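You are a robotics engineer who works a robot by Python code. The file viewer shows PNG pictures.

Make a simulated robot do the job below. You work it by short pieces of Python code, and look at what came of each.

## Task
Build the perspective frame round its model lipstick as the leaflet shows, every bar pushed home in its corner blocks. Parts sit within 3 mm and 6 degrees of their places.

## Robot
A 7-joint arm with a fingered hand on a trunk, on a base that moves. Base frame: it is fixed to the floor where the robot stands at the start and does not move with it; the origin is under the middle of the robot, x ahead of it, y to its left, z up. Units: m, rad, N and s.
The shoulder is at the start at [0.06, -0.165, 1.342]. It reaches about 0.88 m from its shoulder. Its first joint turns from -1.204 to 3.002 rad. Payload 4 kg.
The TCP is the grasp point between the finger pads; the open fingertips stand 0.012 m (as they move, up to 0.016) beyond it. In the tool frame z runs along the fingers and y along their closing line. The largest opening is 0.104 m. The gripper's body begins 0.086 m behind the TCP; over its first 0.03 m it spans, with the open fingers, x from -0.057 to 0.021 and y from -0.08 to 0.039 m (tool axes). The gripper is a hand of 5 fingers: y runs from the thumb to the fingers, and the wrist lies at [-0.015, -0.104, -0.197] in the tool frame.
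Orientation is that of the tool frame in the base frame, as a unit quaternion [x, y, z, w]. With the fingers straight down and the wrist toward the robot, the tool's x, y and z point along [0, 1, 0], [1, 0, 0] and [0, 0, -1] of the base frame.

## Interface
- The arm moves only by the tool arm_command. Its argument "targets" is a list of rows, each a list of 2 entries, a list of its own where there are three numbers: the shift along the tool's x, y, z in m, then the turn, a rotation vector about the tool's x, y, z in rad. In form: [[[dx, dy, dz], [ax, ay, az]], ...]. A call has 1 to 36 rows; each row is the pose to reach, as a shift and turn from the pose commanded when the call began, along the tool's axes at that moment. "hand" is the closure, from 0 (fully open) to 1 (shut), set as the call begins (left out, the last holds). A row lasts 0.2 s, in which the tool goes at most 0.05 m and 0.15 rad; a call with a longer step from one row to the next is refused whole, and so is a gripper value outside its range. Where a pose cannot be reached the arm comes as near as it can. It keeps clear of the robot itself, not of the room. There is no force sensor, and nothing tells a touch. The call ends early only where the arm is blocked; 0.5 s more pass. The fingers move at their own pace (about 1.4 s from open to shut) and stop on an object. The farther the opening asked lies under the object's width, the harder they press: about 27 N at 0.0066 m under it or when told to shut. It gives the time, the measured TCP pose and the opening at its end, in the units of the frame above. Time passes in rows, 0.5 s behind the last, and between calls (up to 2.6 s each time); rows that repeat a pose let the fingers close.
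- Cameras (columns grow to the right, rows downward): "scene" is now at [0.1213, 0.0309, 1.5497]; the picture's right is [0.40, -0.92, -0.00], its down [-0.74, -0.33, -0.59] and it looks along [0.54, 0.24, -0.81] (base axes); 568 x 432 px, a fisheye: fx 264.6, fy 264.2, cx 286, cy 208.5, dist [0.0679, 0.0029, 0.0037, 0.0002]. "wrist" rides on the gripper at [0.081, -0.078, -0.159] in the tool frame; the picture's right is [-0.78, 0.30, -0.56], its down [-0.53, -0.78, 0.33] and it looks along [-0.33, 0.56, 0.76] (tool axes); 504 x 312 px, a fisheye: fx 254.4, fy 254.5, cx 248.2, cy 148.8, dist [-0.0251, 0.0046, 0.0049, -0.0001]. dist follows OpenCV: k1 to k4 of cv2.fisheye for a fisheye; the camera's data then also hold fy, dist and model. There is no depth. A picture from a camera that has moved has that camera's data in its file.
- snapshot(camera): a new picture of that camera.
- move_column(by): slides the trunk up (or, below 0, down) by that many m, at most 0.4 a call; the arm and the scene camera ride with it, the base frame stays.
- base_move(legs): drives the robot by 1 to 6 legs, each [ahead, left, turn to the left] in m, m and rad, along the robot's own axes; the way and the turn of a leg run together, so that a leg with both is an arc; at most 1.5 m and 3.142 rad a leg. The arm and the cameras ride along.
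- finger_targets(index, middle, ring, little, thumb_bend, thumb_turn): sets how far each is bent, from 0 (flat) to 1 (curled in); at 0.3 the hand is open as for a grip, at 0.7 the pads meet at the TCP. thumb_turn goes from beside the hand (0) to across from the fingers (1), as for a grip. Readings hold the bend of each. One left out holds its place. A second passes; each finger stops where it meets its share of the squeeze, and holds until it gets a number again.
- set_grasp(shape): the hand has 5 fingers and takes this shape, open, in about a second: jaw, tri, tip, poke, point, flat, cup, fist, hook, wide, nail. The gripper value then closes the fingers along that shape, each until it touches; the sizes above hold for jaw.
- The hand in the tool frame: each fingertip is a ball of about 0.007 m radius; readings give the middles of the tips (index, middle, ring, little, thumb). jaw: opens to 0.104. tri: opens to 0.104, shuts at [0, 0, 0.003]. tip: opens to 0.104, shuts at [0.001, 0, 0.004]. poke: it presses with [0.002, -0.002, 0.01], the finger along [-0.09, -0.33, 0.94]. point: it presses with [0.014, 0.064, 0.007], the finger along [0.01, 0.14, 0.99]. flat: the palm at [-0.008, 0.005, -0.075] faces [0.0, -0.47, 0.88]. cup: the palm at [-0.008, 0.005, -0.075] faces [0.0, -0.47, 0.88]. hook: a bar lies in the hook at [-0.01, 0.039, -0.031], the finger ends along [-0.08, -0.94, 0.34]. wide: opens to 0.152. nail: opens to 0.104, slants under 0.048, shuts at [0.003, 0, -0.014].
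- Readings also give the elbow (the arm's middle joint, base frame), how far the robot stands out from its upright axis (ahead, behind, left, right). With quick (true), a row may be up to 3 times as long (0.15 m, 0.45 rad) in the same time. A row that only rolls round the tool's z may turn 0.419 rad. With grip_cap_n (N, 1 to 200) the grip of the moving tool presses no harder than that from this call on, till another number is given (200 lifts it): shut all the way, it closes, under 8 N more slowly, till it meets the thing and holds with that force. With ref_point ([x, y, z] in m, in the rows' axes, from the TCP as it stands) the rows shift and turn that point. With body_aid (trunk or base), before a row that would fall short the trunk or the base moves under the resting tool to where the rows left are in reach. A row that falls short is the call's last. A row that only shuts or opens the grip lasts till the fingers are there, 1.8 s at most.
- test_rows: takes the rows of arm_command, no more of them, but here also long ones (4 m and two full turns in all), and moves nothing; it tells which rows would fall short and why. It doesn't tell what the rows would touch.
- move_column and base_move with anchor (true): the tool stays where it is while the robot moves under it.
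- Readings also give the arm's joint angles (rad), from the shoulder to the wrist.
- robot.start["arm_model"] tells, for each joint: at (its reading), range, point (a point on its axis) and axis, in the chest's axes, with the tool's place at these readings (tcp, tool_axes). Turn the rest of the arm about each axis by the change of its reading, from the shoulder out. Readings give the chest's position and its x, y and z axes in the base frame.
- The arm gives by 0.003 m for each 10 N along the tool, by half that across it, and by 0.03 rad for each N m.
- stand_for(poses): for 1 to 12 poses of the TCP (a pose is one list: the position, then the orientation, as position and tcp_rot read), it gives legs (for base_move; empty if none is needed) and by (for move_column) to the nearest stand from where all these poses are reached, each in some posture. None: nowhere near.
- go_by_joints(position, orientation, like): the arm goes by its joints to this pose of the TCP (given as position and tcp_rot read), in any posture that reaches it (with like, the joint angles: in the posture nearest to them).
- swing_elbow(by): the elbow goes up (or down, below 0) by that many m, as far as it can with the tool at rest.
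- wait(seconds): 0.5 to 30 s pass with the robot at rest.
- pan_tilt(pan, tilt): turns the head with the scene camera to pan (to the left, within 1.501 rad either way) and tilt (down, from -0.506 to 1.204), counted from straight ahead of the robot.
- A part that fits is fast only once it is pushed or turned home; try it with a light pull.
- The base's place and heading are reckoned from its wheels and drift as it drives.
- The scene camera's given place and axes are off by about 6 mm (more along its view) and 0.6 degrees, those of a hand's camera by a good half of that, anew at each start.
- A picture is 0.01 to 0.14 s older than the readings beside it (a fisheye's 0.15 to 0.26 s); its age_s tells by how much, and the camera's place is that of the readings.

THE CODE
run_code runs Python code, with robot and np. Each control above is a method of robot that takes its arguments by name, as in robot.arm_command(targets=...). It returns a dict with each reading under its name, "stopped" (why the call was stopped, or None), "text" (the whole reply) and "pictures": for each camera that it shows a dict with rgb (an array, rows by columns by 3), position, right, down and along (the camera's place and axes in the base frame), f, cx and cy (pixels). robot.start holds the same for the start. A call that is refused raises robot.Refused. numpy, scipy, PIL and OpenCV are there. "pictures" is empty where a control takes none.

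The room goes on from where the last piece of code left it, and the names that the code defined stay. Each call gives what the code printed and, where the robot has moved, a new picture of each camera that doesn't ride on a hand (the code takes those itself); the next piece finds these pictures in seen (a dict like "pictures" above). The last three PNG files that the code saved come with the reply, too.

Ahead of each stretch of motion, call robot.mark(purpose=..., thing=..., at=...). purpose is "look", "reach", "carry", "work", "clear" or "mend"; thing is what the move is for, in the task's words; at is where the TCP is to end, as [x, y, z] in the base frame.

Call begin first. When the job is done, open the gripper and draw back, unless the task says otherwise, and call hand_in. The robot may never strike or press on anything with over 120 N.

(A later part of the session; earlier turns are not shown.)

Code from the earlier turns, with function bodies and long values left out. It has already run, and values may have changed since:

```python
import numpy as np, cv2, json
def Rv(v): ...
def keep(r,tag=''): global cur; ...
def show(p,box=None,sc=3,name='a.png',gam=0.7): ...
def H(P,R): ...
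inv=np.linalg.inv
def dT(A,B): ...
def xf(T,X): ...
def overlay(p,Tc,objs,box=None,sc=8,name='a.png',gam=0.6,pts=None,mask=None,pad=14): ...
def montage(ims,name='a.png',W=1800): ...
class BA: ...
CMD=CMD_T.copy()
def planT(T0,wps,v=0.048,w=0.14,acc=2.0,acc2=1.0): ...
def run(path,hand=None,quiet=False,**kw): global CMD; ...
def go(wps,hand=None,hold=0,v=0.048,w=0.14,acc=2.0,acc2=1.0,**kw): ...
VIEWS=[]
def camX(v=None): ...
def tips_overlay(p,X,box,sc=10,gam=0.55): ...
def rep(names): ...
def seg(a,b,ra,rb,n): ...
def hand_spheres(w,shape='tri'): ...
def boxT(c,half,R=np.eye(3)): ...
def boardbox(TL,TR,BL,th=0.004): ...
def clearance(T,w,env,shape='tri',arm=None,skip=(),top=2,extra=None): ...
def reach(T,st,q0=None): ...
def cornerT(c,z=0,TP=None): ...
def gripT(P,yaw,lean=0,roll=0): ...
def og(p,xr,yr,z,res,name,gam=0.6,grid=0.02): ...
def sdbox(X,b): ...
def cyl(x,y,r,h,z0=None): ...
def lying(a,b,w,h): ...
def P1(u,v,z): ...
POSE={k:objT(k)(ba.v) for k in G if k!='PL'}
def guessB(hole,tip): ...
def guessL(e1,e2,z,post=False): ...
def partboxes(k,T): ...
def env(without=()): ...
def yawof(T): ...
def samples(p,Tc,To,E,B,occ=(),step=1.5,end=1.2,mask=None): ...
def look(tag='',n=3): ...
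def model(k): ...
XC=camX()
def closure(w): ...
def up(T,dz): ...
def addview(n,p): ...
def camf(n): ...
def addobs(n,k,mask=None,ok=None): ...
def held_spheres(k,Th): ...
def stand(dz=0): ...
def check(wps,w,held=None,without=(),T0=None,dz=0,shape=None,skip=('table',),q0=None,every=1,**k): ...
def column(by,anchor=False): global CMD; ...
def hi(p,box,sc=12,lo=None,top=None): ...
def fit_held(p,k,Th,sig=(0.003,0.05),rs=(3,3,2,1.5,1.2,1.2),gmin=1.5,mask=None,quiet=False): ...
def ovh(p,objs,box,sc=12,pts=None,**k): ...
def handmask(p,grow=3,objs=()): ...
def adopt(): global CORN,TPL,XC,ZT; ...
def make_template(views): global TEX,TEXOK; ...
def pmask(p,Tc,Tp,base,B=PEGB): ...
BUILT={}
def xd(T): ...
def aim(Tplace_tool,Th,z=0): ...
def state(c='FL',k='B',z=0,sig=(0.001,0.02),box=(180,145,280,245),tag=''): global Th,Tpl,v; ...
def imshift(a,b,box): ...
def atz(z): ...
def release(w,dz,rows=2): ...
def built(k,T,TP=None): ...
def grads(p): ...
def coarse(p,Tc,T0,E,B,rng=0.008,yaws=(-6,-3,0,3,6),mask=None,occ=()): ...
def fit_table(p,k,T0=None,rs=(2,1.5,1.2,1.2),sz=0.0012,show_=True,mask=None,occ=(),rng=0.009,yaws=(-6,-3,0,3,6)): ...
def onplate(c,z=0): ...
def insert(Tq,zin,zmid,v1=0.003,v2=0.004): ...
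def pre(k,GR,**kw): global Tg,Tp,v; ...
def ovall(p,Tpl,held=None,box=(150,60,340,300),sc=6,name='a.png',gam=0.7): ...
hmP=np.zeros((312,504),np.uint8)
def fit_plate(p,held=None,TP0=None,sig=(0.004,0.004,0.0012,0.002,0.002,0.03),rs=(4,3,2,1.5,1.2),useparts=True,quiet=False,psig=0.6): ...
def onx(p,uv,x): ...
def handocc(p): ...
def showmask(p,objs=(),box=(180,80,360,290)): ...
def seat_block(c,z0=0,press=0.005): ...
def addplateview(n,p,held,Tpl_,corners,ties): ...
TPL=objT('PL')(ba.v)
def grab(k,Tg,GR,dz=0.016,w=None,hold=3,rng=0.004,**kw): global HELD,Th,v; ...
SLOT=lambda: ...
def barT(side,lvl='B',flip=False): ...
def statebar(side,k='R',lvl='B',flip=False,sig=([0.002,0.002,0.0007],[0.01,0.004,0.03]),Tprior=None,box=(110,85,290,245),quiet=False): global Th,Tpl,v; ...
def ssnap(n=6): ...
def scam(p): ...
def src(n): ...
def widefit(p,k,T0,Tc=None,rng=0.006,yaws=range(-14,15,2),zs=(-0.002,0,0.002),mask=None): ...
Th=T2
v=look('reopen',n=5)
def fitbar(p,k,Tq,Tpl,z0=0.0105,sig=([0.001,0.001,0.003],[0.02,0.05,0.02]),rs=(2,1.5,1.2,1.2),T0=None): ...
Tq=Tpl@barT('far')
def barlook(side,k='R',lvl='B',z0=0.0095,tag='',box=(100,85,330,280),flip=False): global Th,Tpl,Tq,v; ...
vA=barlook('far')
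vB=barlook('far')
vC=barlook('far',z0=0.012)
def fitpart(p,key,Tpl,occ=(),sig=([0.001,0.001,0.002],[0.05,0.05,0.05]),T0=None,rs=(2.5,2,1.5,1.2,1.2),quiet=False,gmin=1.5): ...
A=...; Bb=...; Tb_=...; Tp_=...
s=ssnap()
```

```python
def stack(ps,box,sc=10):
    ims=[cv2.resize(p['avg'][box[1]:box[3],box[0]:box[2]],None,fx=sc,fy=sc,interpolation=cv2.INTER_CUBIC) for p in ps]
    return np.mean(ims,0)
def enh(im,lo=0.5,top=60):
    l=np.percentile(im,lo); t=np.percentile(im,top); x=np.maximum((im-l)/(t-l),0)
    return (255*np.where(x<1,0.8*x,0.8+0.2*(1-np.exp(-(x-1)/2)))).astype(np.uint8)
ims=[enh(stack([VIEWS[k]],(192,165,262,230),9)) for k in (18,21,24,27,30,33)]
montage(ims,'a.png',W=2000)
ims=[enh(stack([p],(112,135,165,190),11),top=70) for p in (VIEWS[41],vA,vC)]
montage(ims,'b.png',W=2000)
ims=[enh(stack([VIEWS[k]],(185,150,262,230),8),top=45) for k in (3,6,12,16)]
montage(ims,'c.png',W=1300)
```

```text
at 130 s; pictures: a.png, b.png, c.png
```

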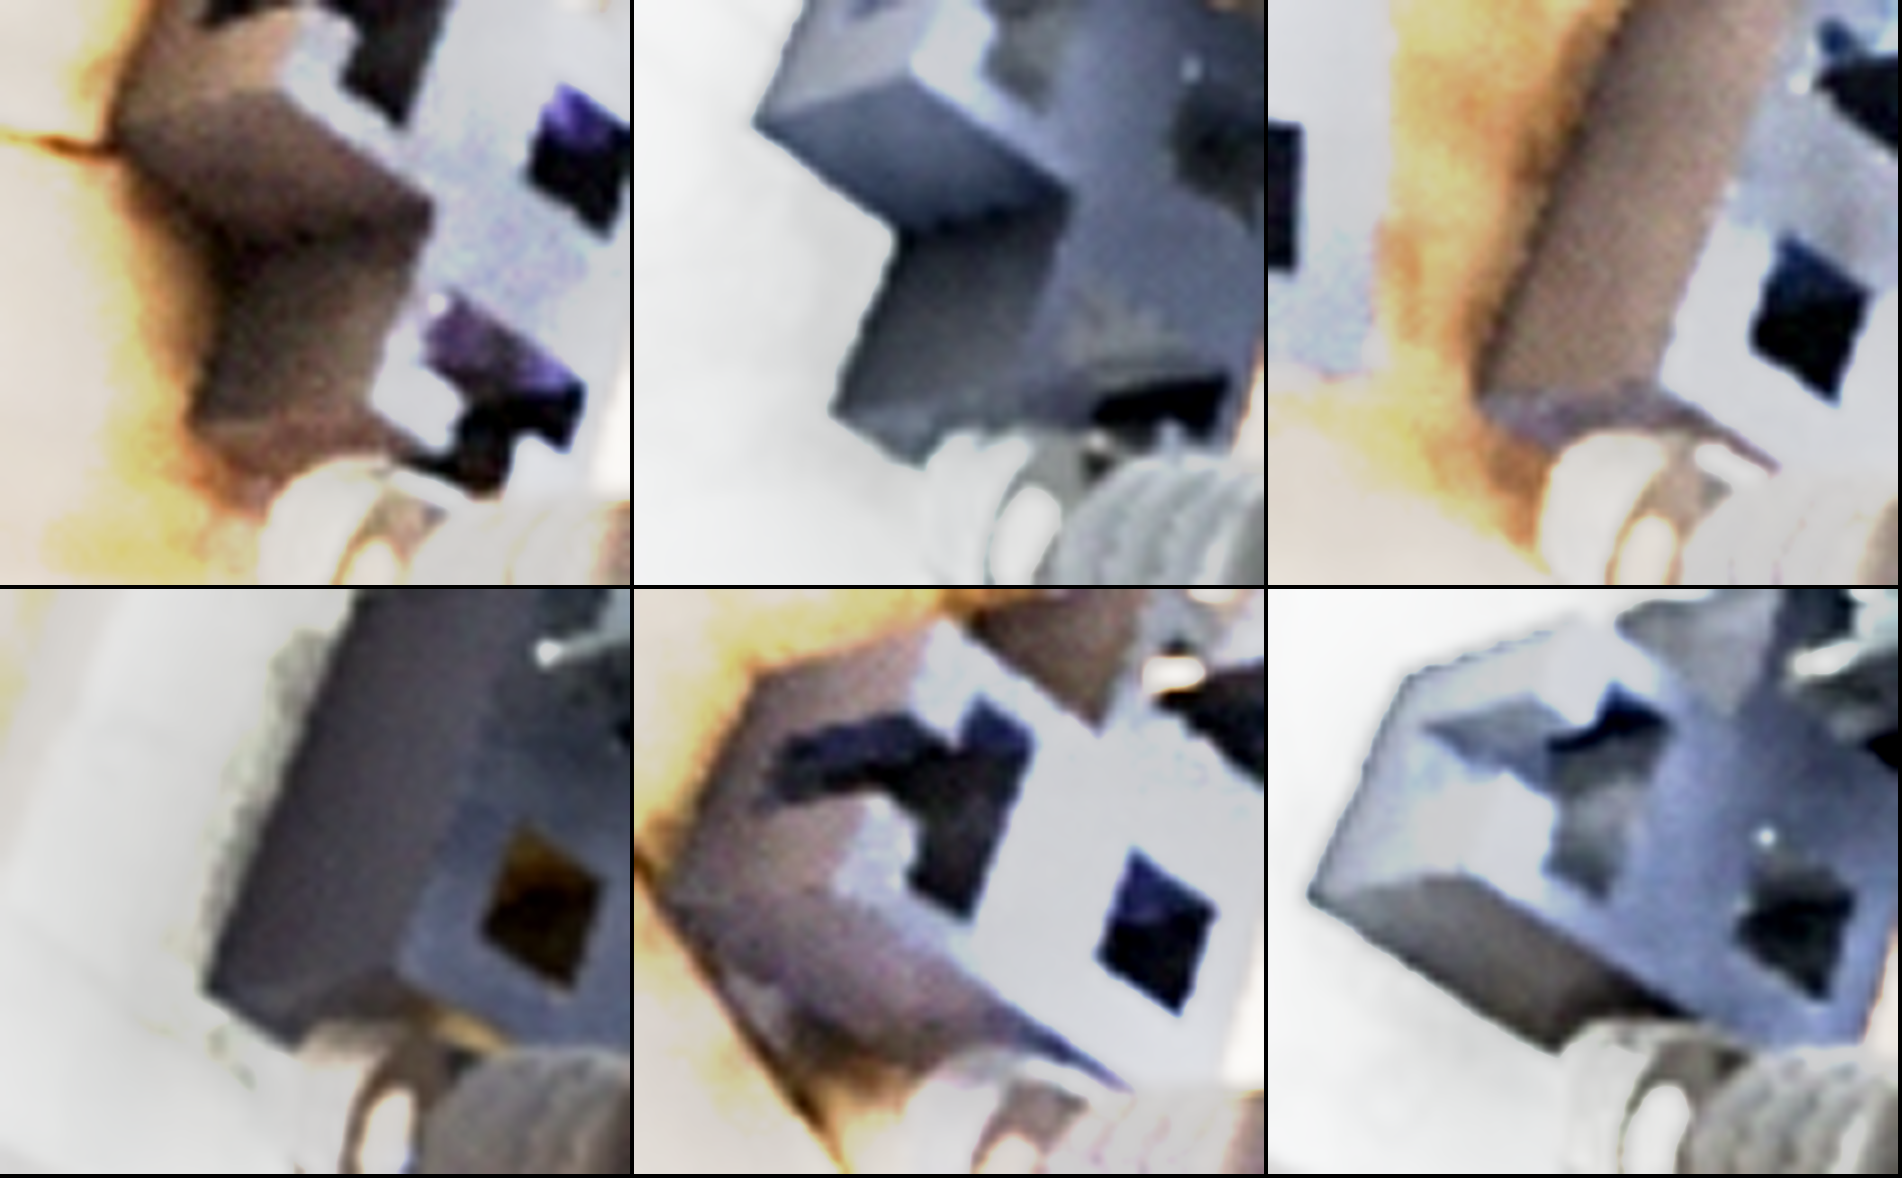

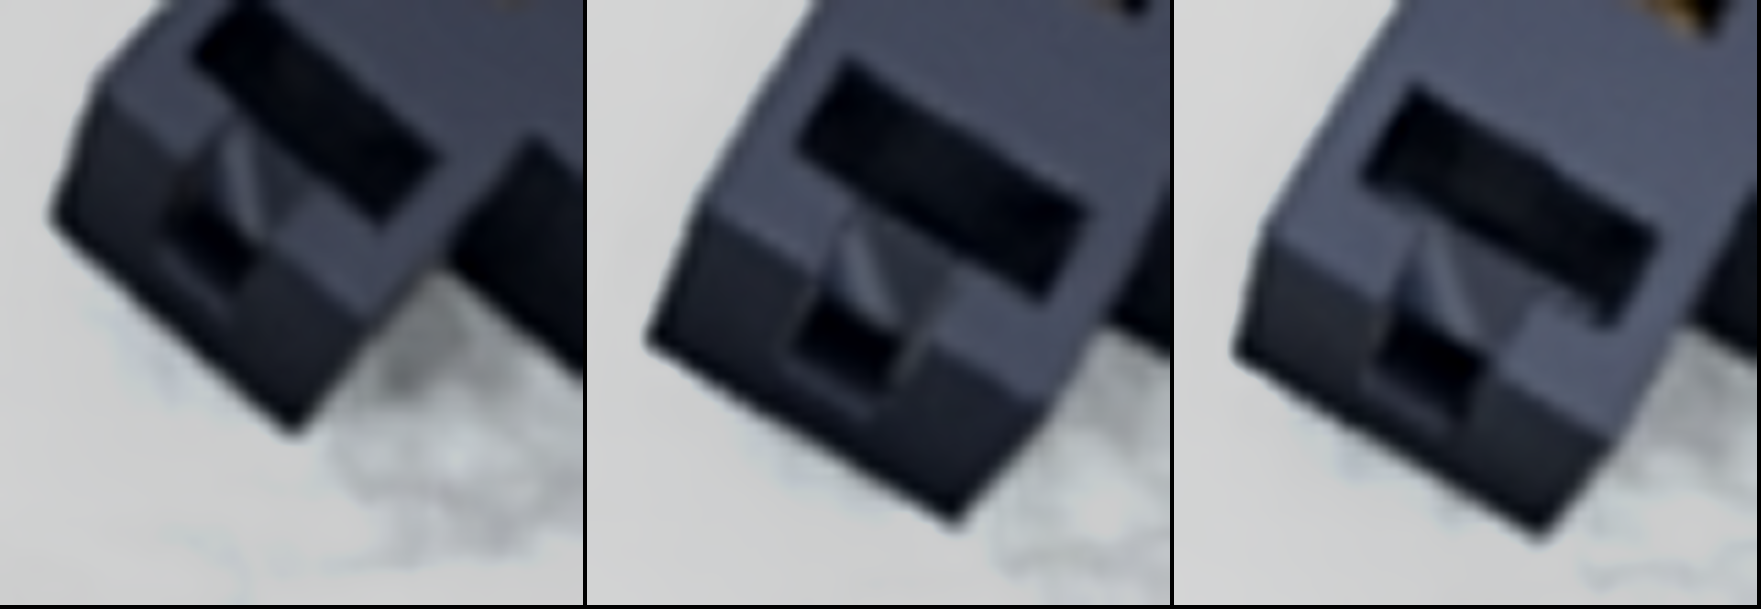

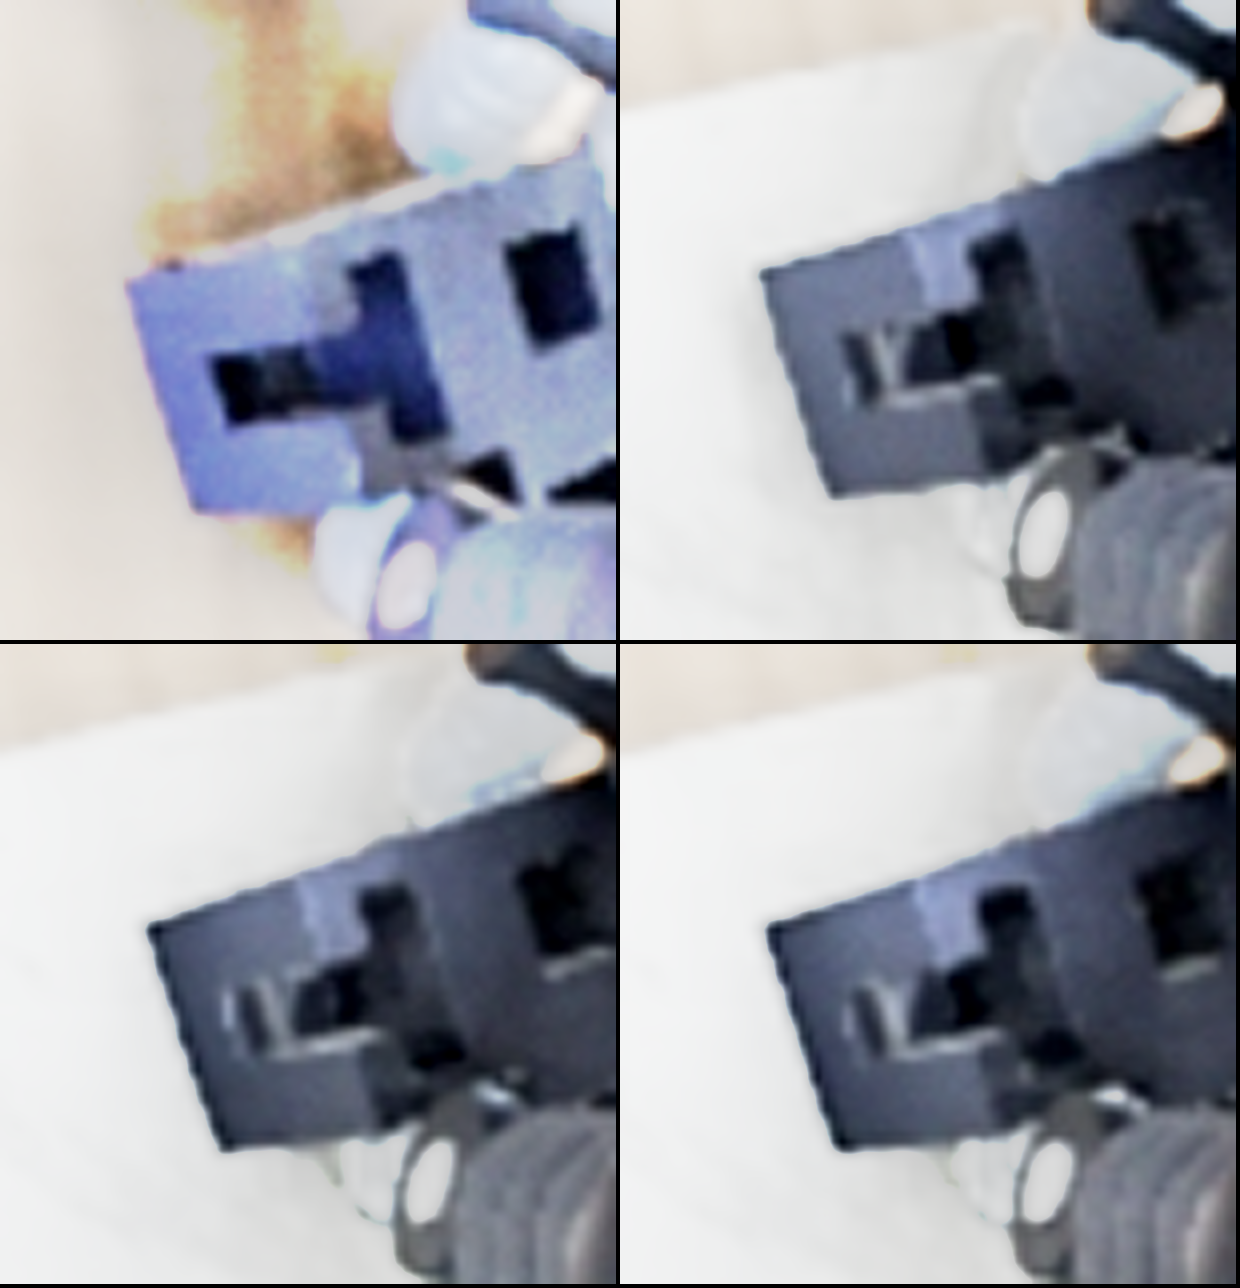

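```python
Tpl=Tp_; Tq=Tpl@barT('far')
Tg=CMD@Tq@H([0,0,0.0095],np.eye(3))@gripT([0,0,0.0145],90,0,-2.6); print(dT(Tg,CMD).round(1))
robot.mark(purpose='mend',thing='far red bar, press it home again',at=Tg[:3,3].tolist())
path=planT(CMD,[Tg],v=0.004,acc=1,acc2=1)
run([CMD]+path+[path[-1]],hand=closure(0.024))
vD=barlook('far'); print('tool in place frame',xd(inv(Tq)))
A=fitpart(v,'BFL',Tpl,[(Th,model('R')[1])]); Bb=fitpart(v,'BFR',Tpl,[(Th,model('R')[1])])
```

```text
[ 0.2  0.2  4.3  0.3 -0.1 -0.5]
t 132.1 P [1.0192, 0.0263, 0.8015] yaw 7.5 z [ 0.052  0.013 -0.999] w 0.0235 q [0.278, 0.876, 0.202, 0.89, 0.714, -0.805, 0.033] elb [0.5892, -0.0368, 1.0281] chest z 1.2324  
   meas-cmd mm [-0.5  0.1 -0.8] deg [ 0.22 -0.09 -0.09]
plate moved mm [0.2 1.7 0.5] deg [0.13 0.05 0.07] sd [0.04 0.03 0.09] tex 355 0.11 [(256, 257, 0.16), (244, 255, 0.21), (90, 94, 0.12), (242, 244, 0.34), None]
>> bar in its place frame [ 0.21  1.34  8.65  0.02  0.25 -0.05] ends [[0.2, 1.4, 8.9], [0.2, 1.3, 8.4]] sd [0.33 0.48 0.84] [0.51 0.83 0.47] [(185, 192, 0.12)]
tool in place frame [ 6.5000e-01  2.5000e-01  2.3810e+01 -1.0000e-01 -1.7975e+02 -4.7500e+00]
BFL vs BUILT [-0.43 -0.26 -0.35 -0.5   0.14  0.06] sd [0.14 0.14 0.26] [0.3  0.18 0.14] [(280, 302, 0.12)]
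BFR vs BUILT [-0.19 -0.09 -0.27  0.1  -0.34 -0.18] sd [0.67 0.26 0.62] [0.42 0.48 0.48] [(99, 101, 0.11)]
at 132 s; pictures: scene, a.png
```

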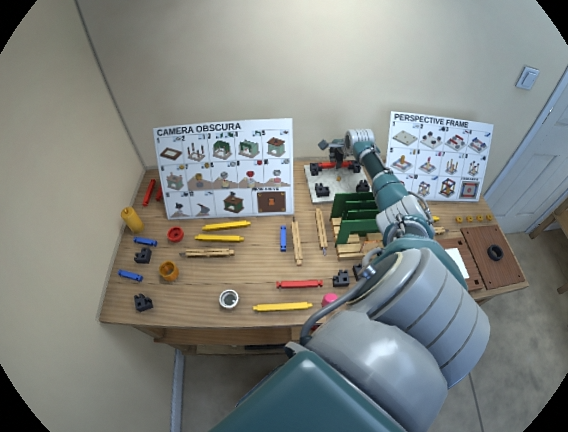

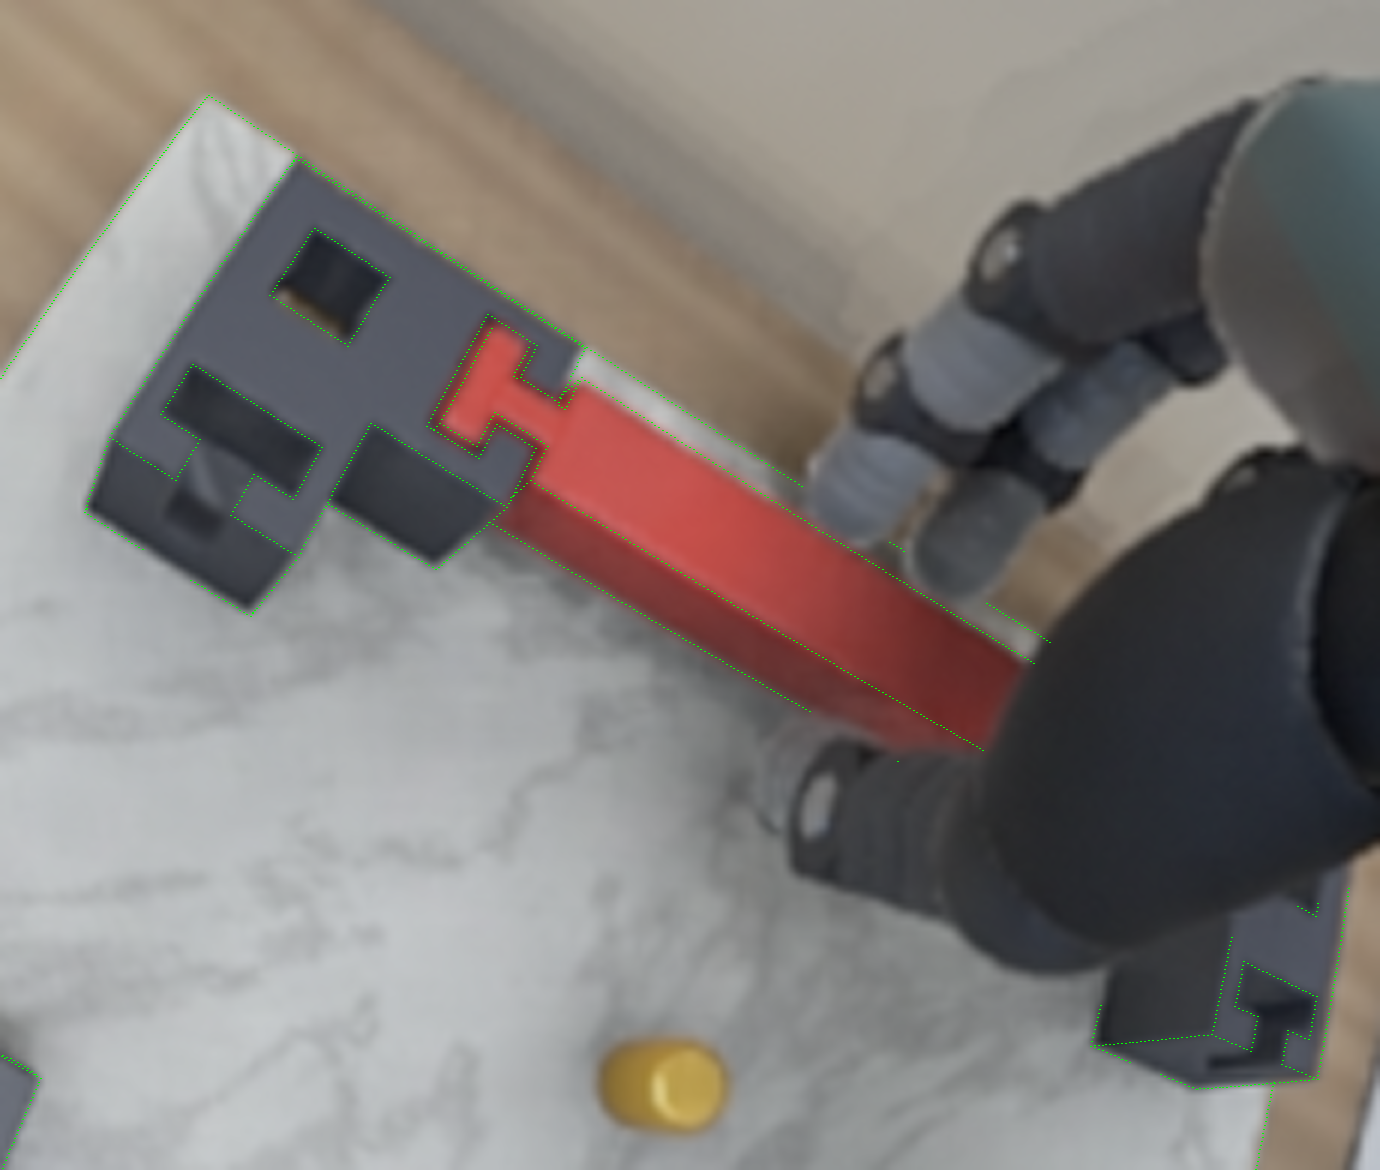

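```python
robot.mark(purpose='work',thing='press the far red bar home',at=up(CMD,-0.003)[:3,3].tolist())
run([CMD]*2,hand=1.0); print(cur['fingertips'],cur['bend'])
C0=CMD.copy()
go([up(CMD,-0.014)],v=0.005,acc=1,acc2=1,hold=1); print(cur['fingertips'],cur['bend'])
vE=barlook('far'); print('tool in place frame',xd(inv(Tq)))
A=fitpart(v,'BFL',Tpl,[(Th,model('R')[1])]); Bb=fitpart(v,'BFR',Tpl,[(Th,model('R')[1])])
montage([show(p,(150,115,225,185),11,None,0.6) for p in(vD,vE)],'b.png')
```

```text
t 133.4 P [1.019, 0.0259, 0.8015] yaw 7.7 z [ 0.05   0.012 -0.999] w 0.0084 q [0.278, 0.876, 0.202, 0.89, 0.714, -0.805, 0.035] elb [0.5892, -0.0368, 1.0281] chest z 1.2324  
   meas-cmd mm [-0.7 -0.3 -0.8] deg [ 0.13 -0.01  0.07]
[[0.0088, 0.0115, 0.0032], [-0.0081, 0.0117, 0.0026], [-0.0248, -0.0074, -0.0598], [-0.0358, -0.0088, -0.0642], [0.0001, -0.0123, 0.0033]] [0.66, 0.67, 0.98, 0.99, 0.65, 1.0]
t 135.1 P [1.0191, 0.0282, 0.7999] yaw 7.6 z [ 0.061  0.015 -0.998] w 0.0082 q [0.304, 0.867, 0.194, 0.846, 0.723, -0.778, 0.005] elb [0.5875, -0.0337, 1.0314] chest z 1.2317  
   meas-cmd mm [-0.6  2.  11.6] deg [ 0.34 -0.65 -0.01]
[[0.0078, 0.0091, 0.0042], [-0.0103, 0.01, 0.0032], [-0.0245, -0.0047, -0.0657], [-0.0368, -0.0059, -0.0699], [-0.0007, -0.0131, 0.0018]] [0.68, 0.68, 1.0, 1.0, 0.65, 1.0]
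plate moved mm [0.3 2.1 0.5] deg [0.07 0.09 0.34] sd [0.04 0.03 0.1 ] tex 370 0.1 [(251, 255, 0.17), (243, 265, 0.55), (96, 99, 0.52), (237, 238, 0.34), None]
>> bar in its place frame [ 0.15  1.81  9.14 -0.2  -0.58 -0.14] ends [[0.1, 2.0, 8.5], [0.1, 1.7, 9.7]] sd [0.36 0.51 0.89] [0.49 0.99 0.57] [(147, 153, 0.11)]
tool in place frame [   0.71    0.79   22.89   -0.45 -179.63   -5.74]
BFL vs BUILT [-0.25 -0.15 -0.1  -0.35  0.05  1.82] sd [0.15 0.13 0.26] [0.28 0.18 0.14] [(287, 304, 0.13)]
BFR vs BUILT [-0.22 -0.08 -0.06 -0.02 -0.01 -2.77] sd [0.65 0.25 0.61] [0.41 0.47 0.48] [(104, 107, 0.14)]
at 135 s; pictures: scene, a.png, b.png
```

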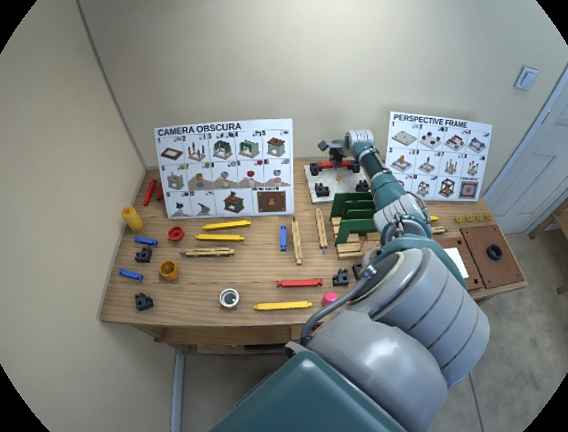

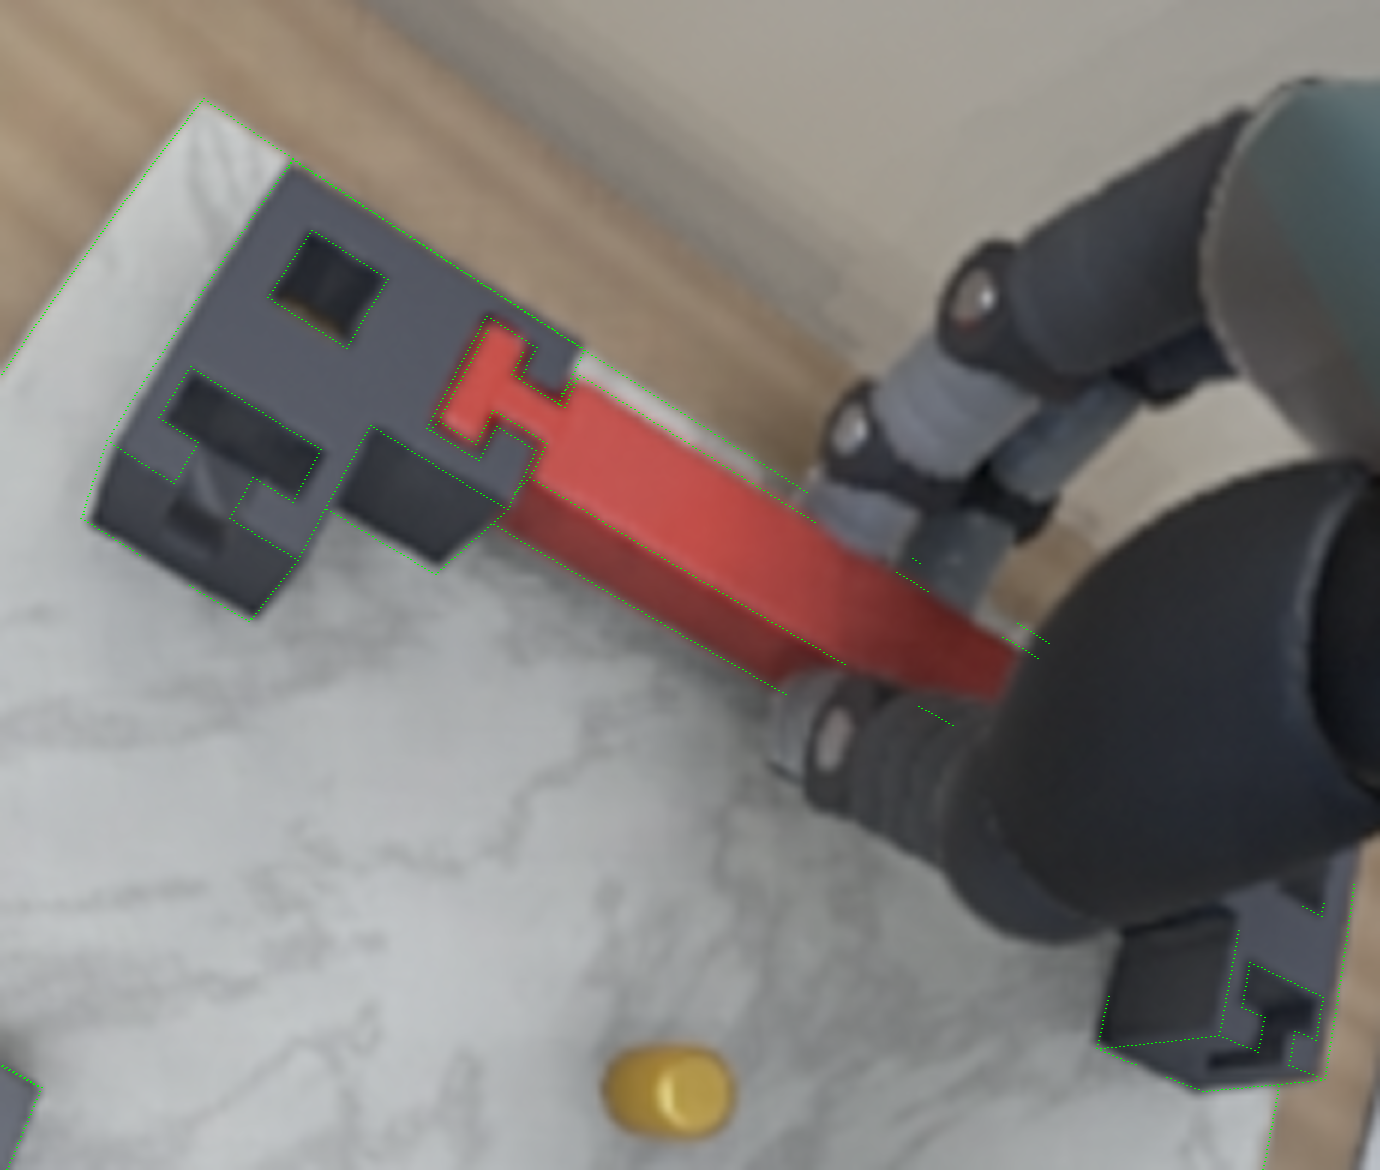

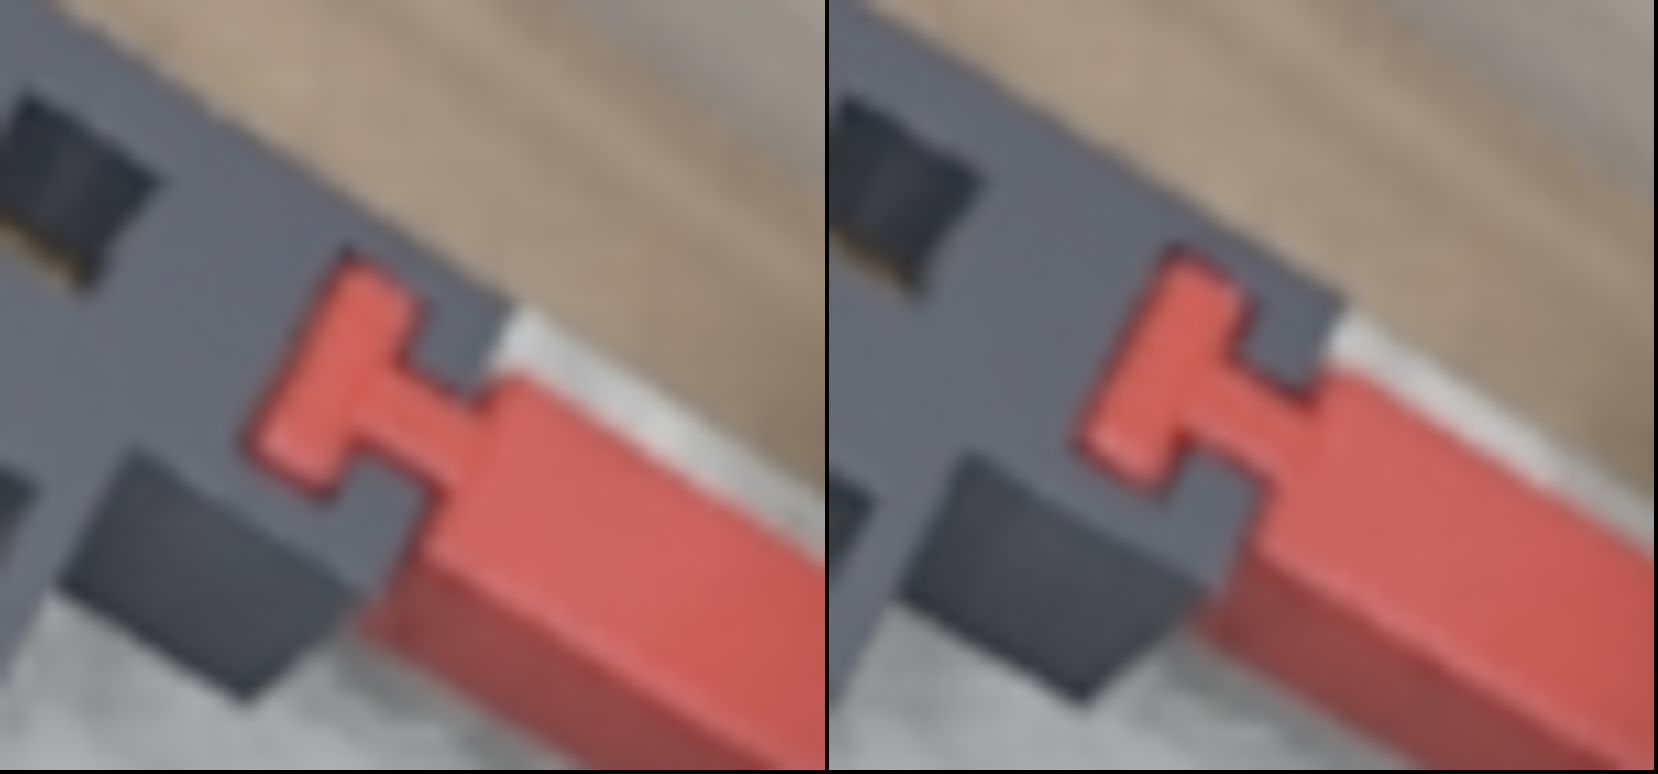

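```python
yb=(CMD@Tq)[:3,1]
T1=C0.copy(); T1[:3,3]+=-0.0012*yb; T2=up(T1,0.0045)
robot.mark(purpose='work',thing='light pull on the far red bar',at=T2[:3,3].tolist())
go([(T1,0.006),(T2,0.003)],acc=1,acc2=0.5,hold=1); print(cur['fingertips'],cur['bend'])
vF=barlook('far',z0=0.012); print('tool in place frame',xd(inv(Tq)))
A=fitpart(v,'BFL',Tpl,[(Th,model('R')[1])]); Bb=fitpart(v,'BFR',Tpl,[(Th,model('R')[1])])
montage([show(p,(115,95,225,195),7,None,0.6) for p in(vE,vF)],'b.png')
s=ssnap(); show(s,(295,140,375,210),14,'c.png',0.7)
```

```text
t 136.9 P [1.0177, 0.0272, 0.8058] yaw 7.9 z [ 0.046  0.007 -0.999] w 0.0085 q [0.271, 0.881, 0.204, 0.911, 0.709, -0.822, 0.045] elb [0.5826, -0.041, 1.0339] chest z 1.2315  
   meas-cmd mm [-0.8  1.1 -1. ] deg [-0.13  0.22  0.22]
[[0.0083, 0.01, 0.004], [-0.0125, 0.009, 0.0023], [-0.0245, -0.0047, -0.0657], [-0.0368, -0.0059, -0.0699], [0.0001, -0.0136, 0.0033]] [0.67, 0.69, 1.0, 1.0, 0.65, 1.0]
plate moved mm [-0.   0.6  0.2] deg [0.06 0.03 0.18] sd [0.04 0.03 0.1 ] tex 373 0.09 [(251, 251, 0.21), (228, 238, 0.39), (82, 90, 0.44), (249, 249, 0.34), None]
>> bar in its place frame [ 0.04  0.93 13.13  0.69 -1.38 -0.54] ends [[0.1, 1.5, 11.7], [0.0, 0.4, 14.5]] sd [0.3  0.48 0.88] [0.47 0.88 0.49] [(150, 157, 0.1)]
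tool in place frame [-1.280e+00 -9.900e-01  2.900e+01 -5.000e-02  1.799e+02  4.350e+00]
BFL vs BUILT [-0.45 -0.42 -0.41 -0.57  0.01 -0.62] sd [0.15 0.14 0.3 ] [0.3  0.2  0.15] [(265, 280, 0.14)]
BFR vs BUILT [-0.32  0.2  -0.04 -0.34 -0.11  1.26] sd [0.66 0.26 0.64] [0.42 0.51 0.42] [(94, 99, 0.11)]
at 137 s; pictures: scene, a.png, b.png, c.png
```

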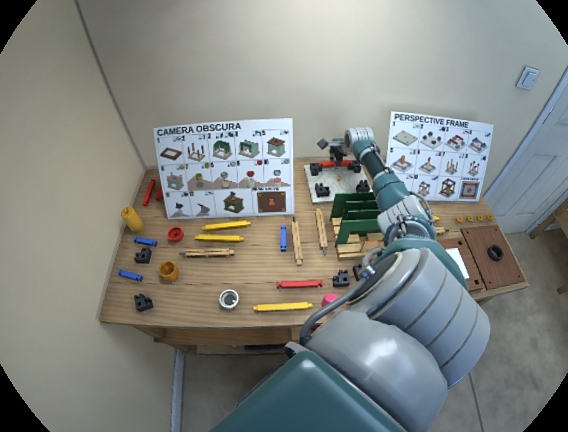

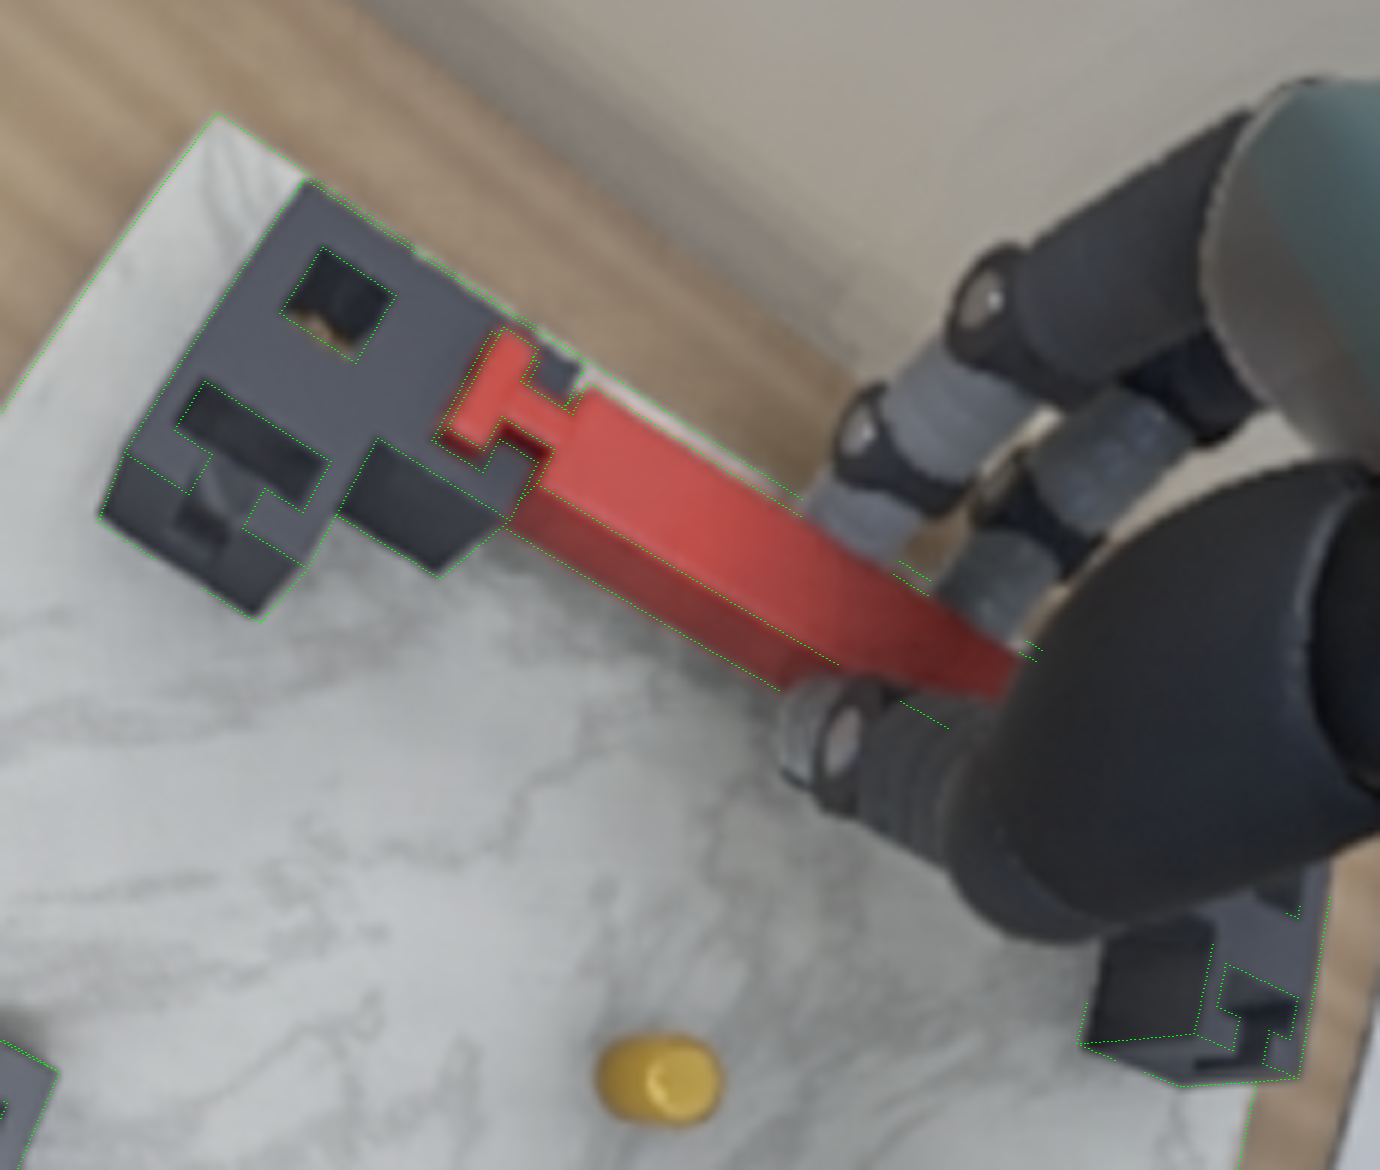

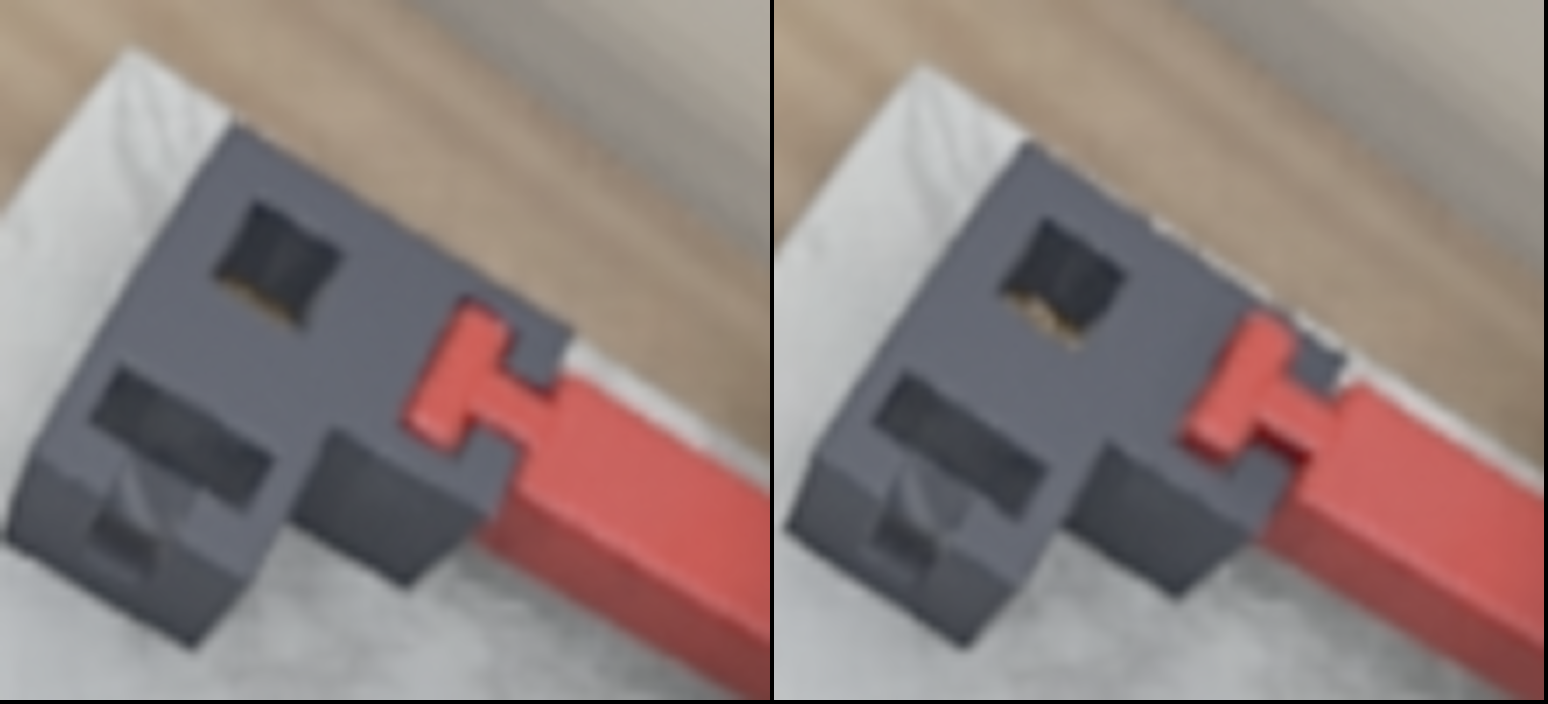

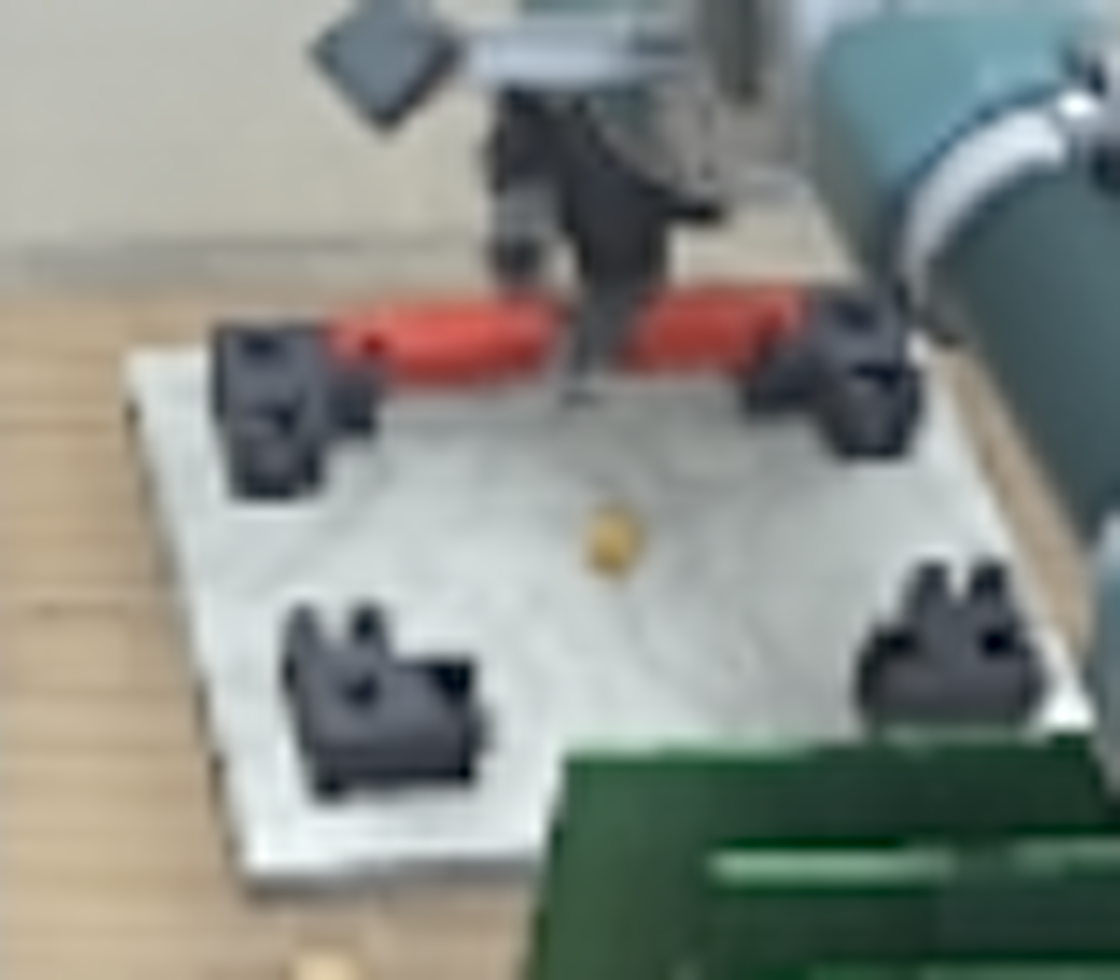

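```python
robot.mark(purpose='work',thing='press the far red bar home',at=up(CMD,-0.005)[:3,3].tolist())
go([up(CMD,-0.010)],v=0.004,acc=1,acc2=1,hold=1)
vG=barlook('far'); print('tool in place frame',xd(inv(Tq)))
print(xd(POSE['R2']))
for cz in (1.232,1.27,1.30,1.33):
    st=stand(cz-cur['chest position'][2])
    Tb=POSE['R2']; out=[]
    for T in (Tb@gripT([0,0,0.0125],90,0,-2.6),Tb@gripT([0,0,0.0125],-90,0,-2.6),TPL@barT('near')@gripT([0,0,0.022],90,0,-2.6)):
        q,ep,er,pts,m=reach(T,st); out.append((round(yawof(T)),round(ep*1e3,1),round(m,2),clearance(T,0.03,env(['R2']),arm=pts,skip=('table','plate'),top=2)))
    print(cz,out)
```

```text
t 138.4 P [1.0192, 0.0265, 0.7997] yaw 7.7 z [ 0.053  0.009 -0.999] w 0.0078 q [0.288, 0.873, 0.197, 0.876, 0.714, -0.799, 0.024] elb [0.589, -0.0374, 1.0297] chest z 1.2318  
   meas-cmd mm [0.7 0.4 2.9] deg [-0.02 -0.18  0.06]
plate moved mm [-0.2 -0.3 -0.5] deg [ 0.07 -0.02 -0.04] sd [0.04 0.03 0.09] tex 362 0.11 [(252, 253, 0.19), (240, 243, 0.32), (94, 98, 0.25), (238, 240, 0.31), None]
>> bar in its place frame [ 0.53  1.44  8.32 -0.12 -0.06 -0.41] ends [[0.5, 1.9, 8.3], [0.5, 1.0, 8.4]] sd [0.37 0.49 0.87] [0.49 0.94 0.54] [(137, 143, 0.11)]
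tool in place frame [-6.3000e-01 -8.0000e-02  2.3310e+01  1.8000e-01 -1.7993e+02 -4.7500e+00]
[575.42 162.18 757.77   0.     0.   -87.52]
1.232 [(2, np.float64(0.0), np.float64(0.18), [(8, 'wp2', 'finger'), (14, 'Y3a', 'tip')]), (-178, np.float64(0.0), np.float64(0.53), [(9, 'wp2', 'tip'), (13, 'Y3a', 'finger')]), (8, np.float64(0.0), np.float64(0.94), [(11, 'BNRb', 'curled'), (15, 'green', 'wrist')])]
1.27 [(2, np.float64(0.0), np.float64(0.3), [(8, 'wp2', 'finger'), (14, 'Y3a', 'tip')]), (-178, np.float64(0.0), np.float64(0.55), [(9, 'wp2', 'tip'), (13, 'Y3a', 'finger')]), (8, np.float64(0.0), np.float64(0.96), [(11, 'BNRb', 'curled'), (15, 'green', 'wrist')])]
1.3 [(2, np.float64(0.0), np.float64(0.4), [(8, 'wp2', 'finger'), (14, 'Y3a', 'tip')]), (-178, np.float64(0.0), np.float64(0.57), [(9, 'wp2', 'tip'), (13, 'Y3a', 'finger')]), (8, np.float64(0.0), np.float64(0.98), [(11, 'BNRb', 'curled'), (15, 'green', 'wrist')])]
1.33 [(2, np.float64(0.0), np.float64(0.49), [(8, 'wp2', 'finger'), (14, 'Y3a', 'tip')]), (-178, np.float64(0.0), np.float64(0.59), [(9, 'wp2', 'tip'), (13, 'Y3a', 'finger')]), (8, np.float64(0.0), np.float64(1.0), [(11, 'BNRb', 'curled'), (15, 'green', 'wrist')])]
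at 138 s; pictures: scene, a.png
```

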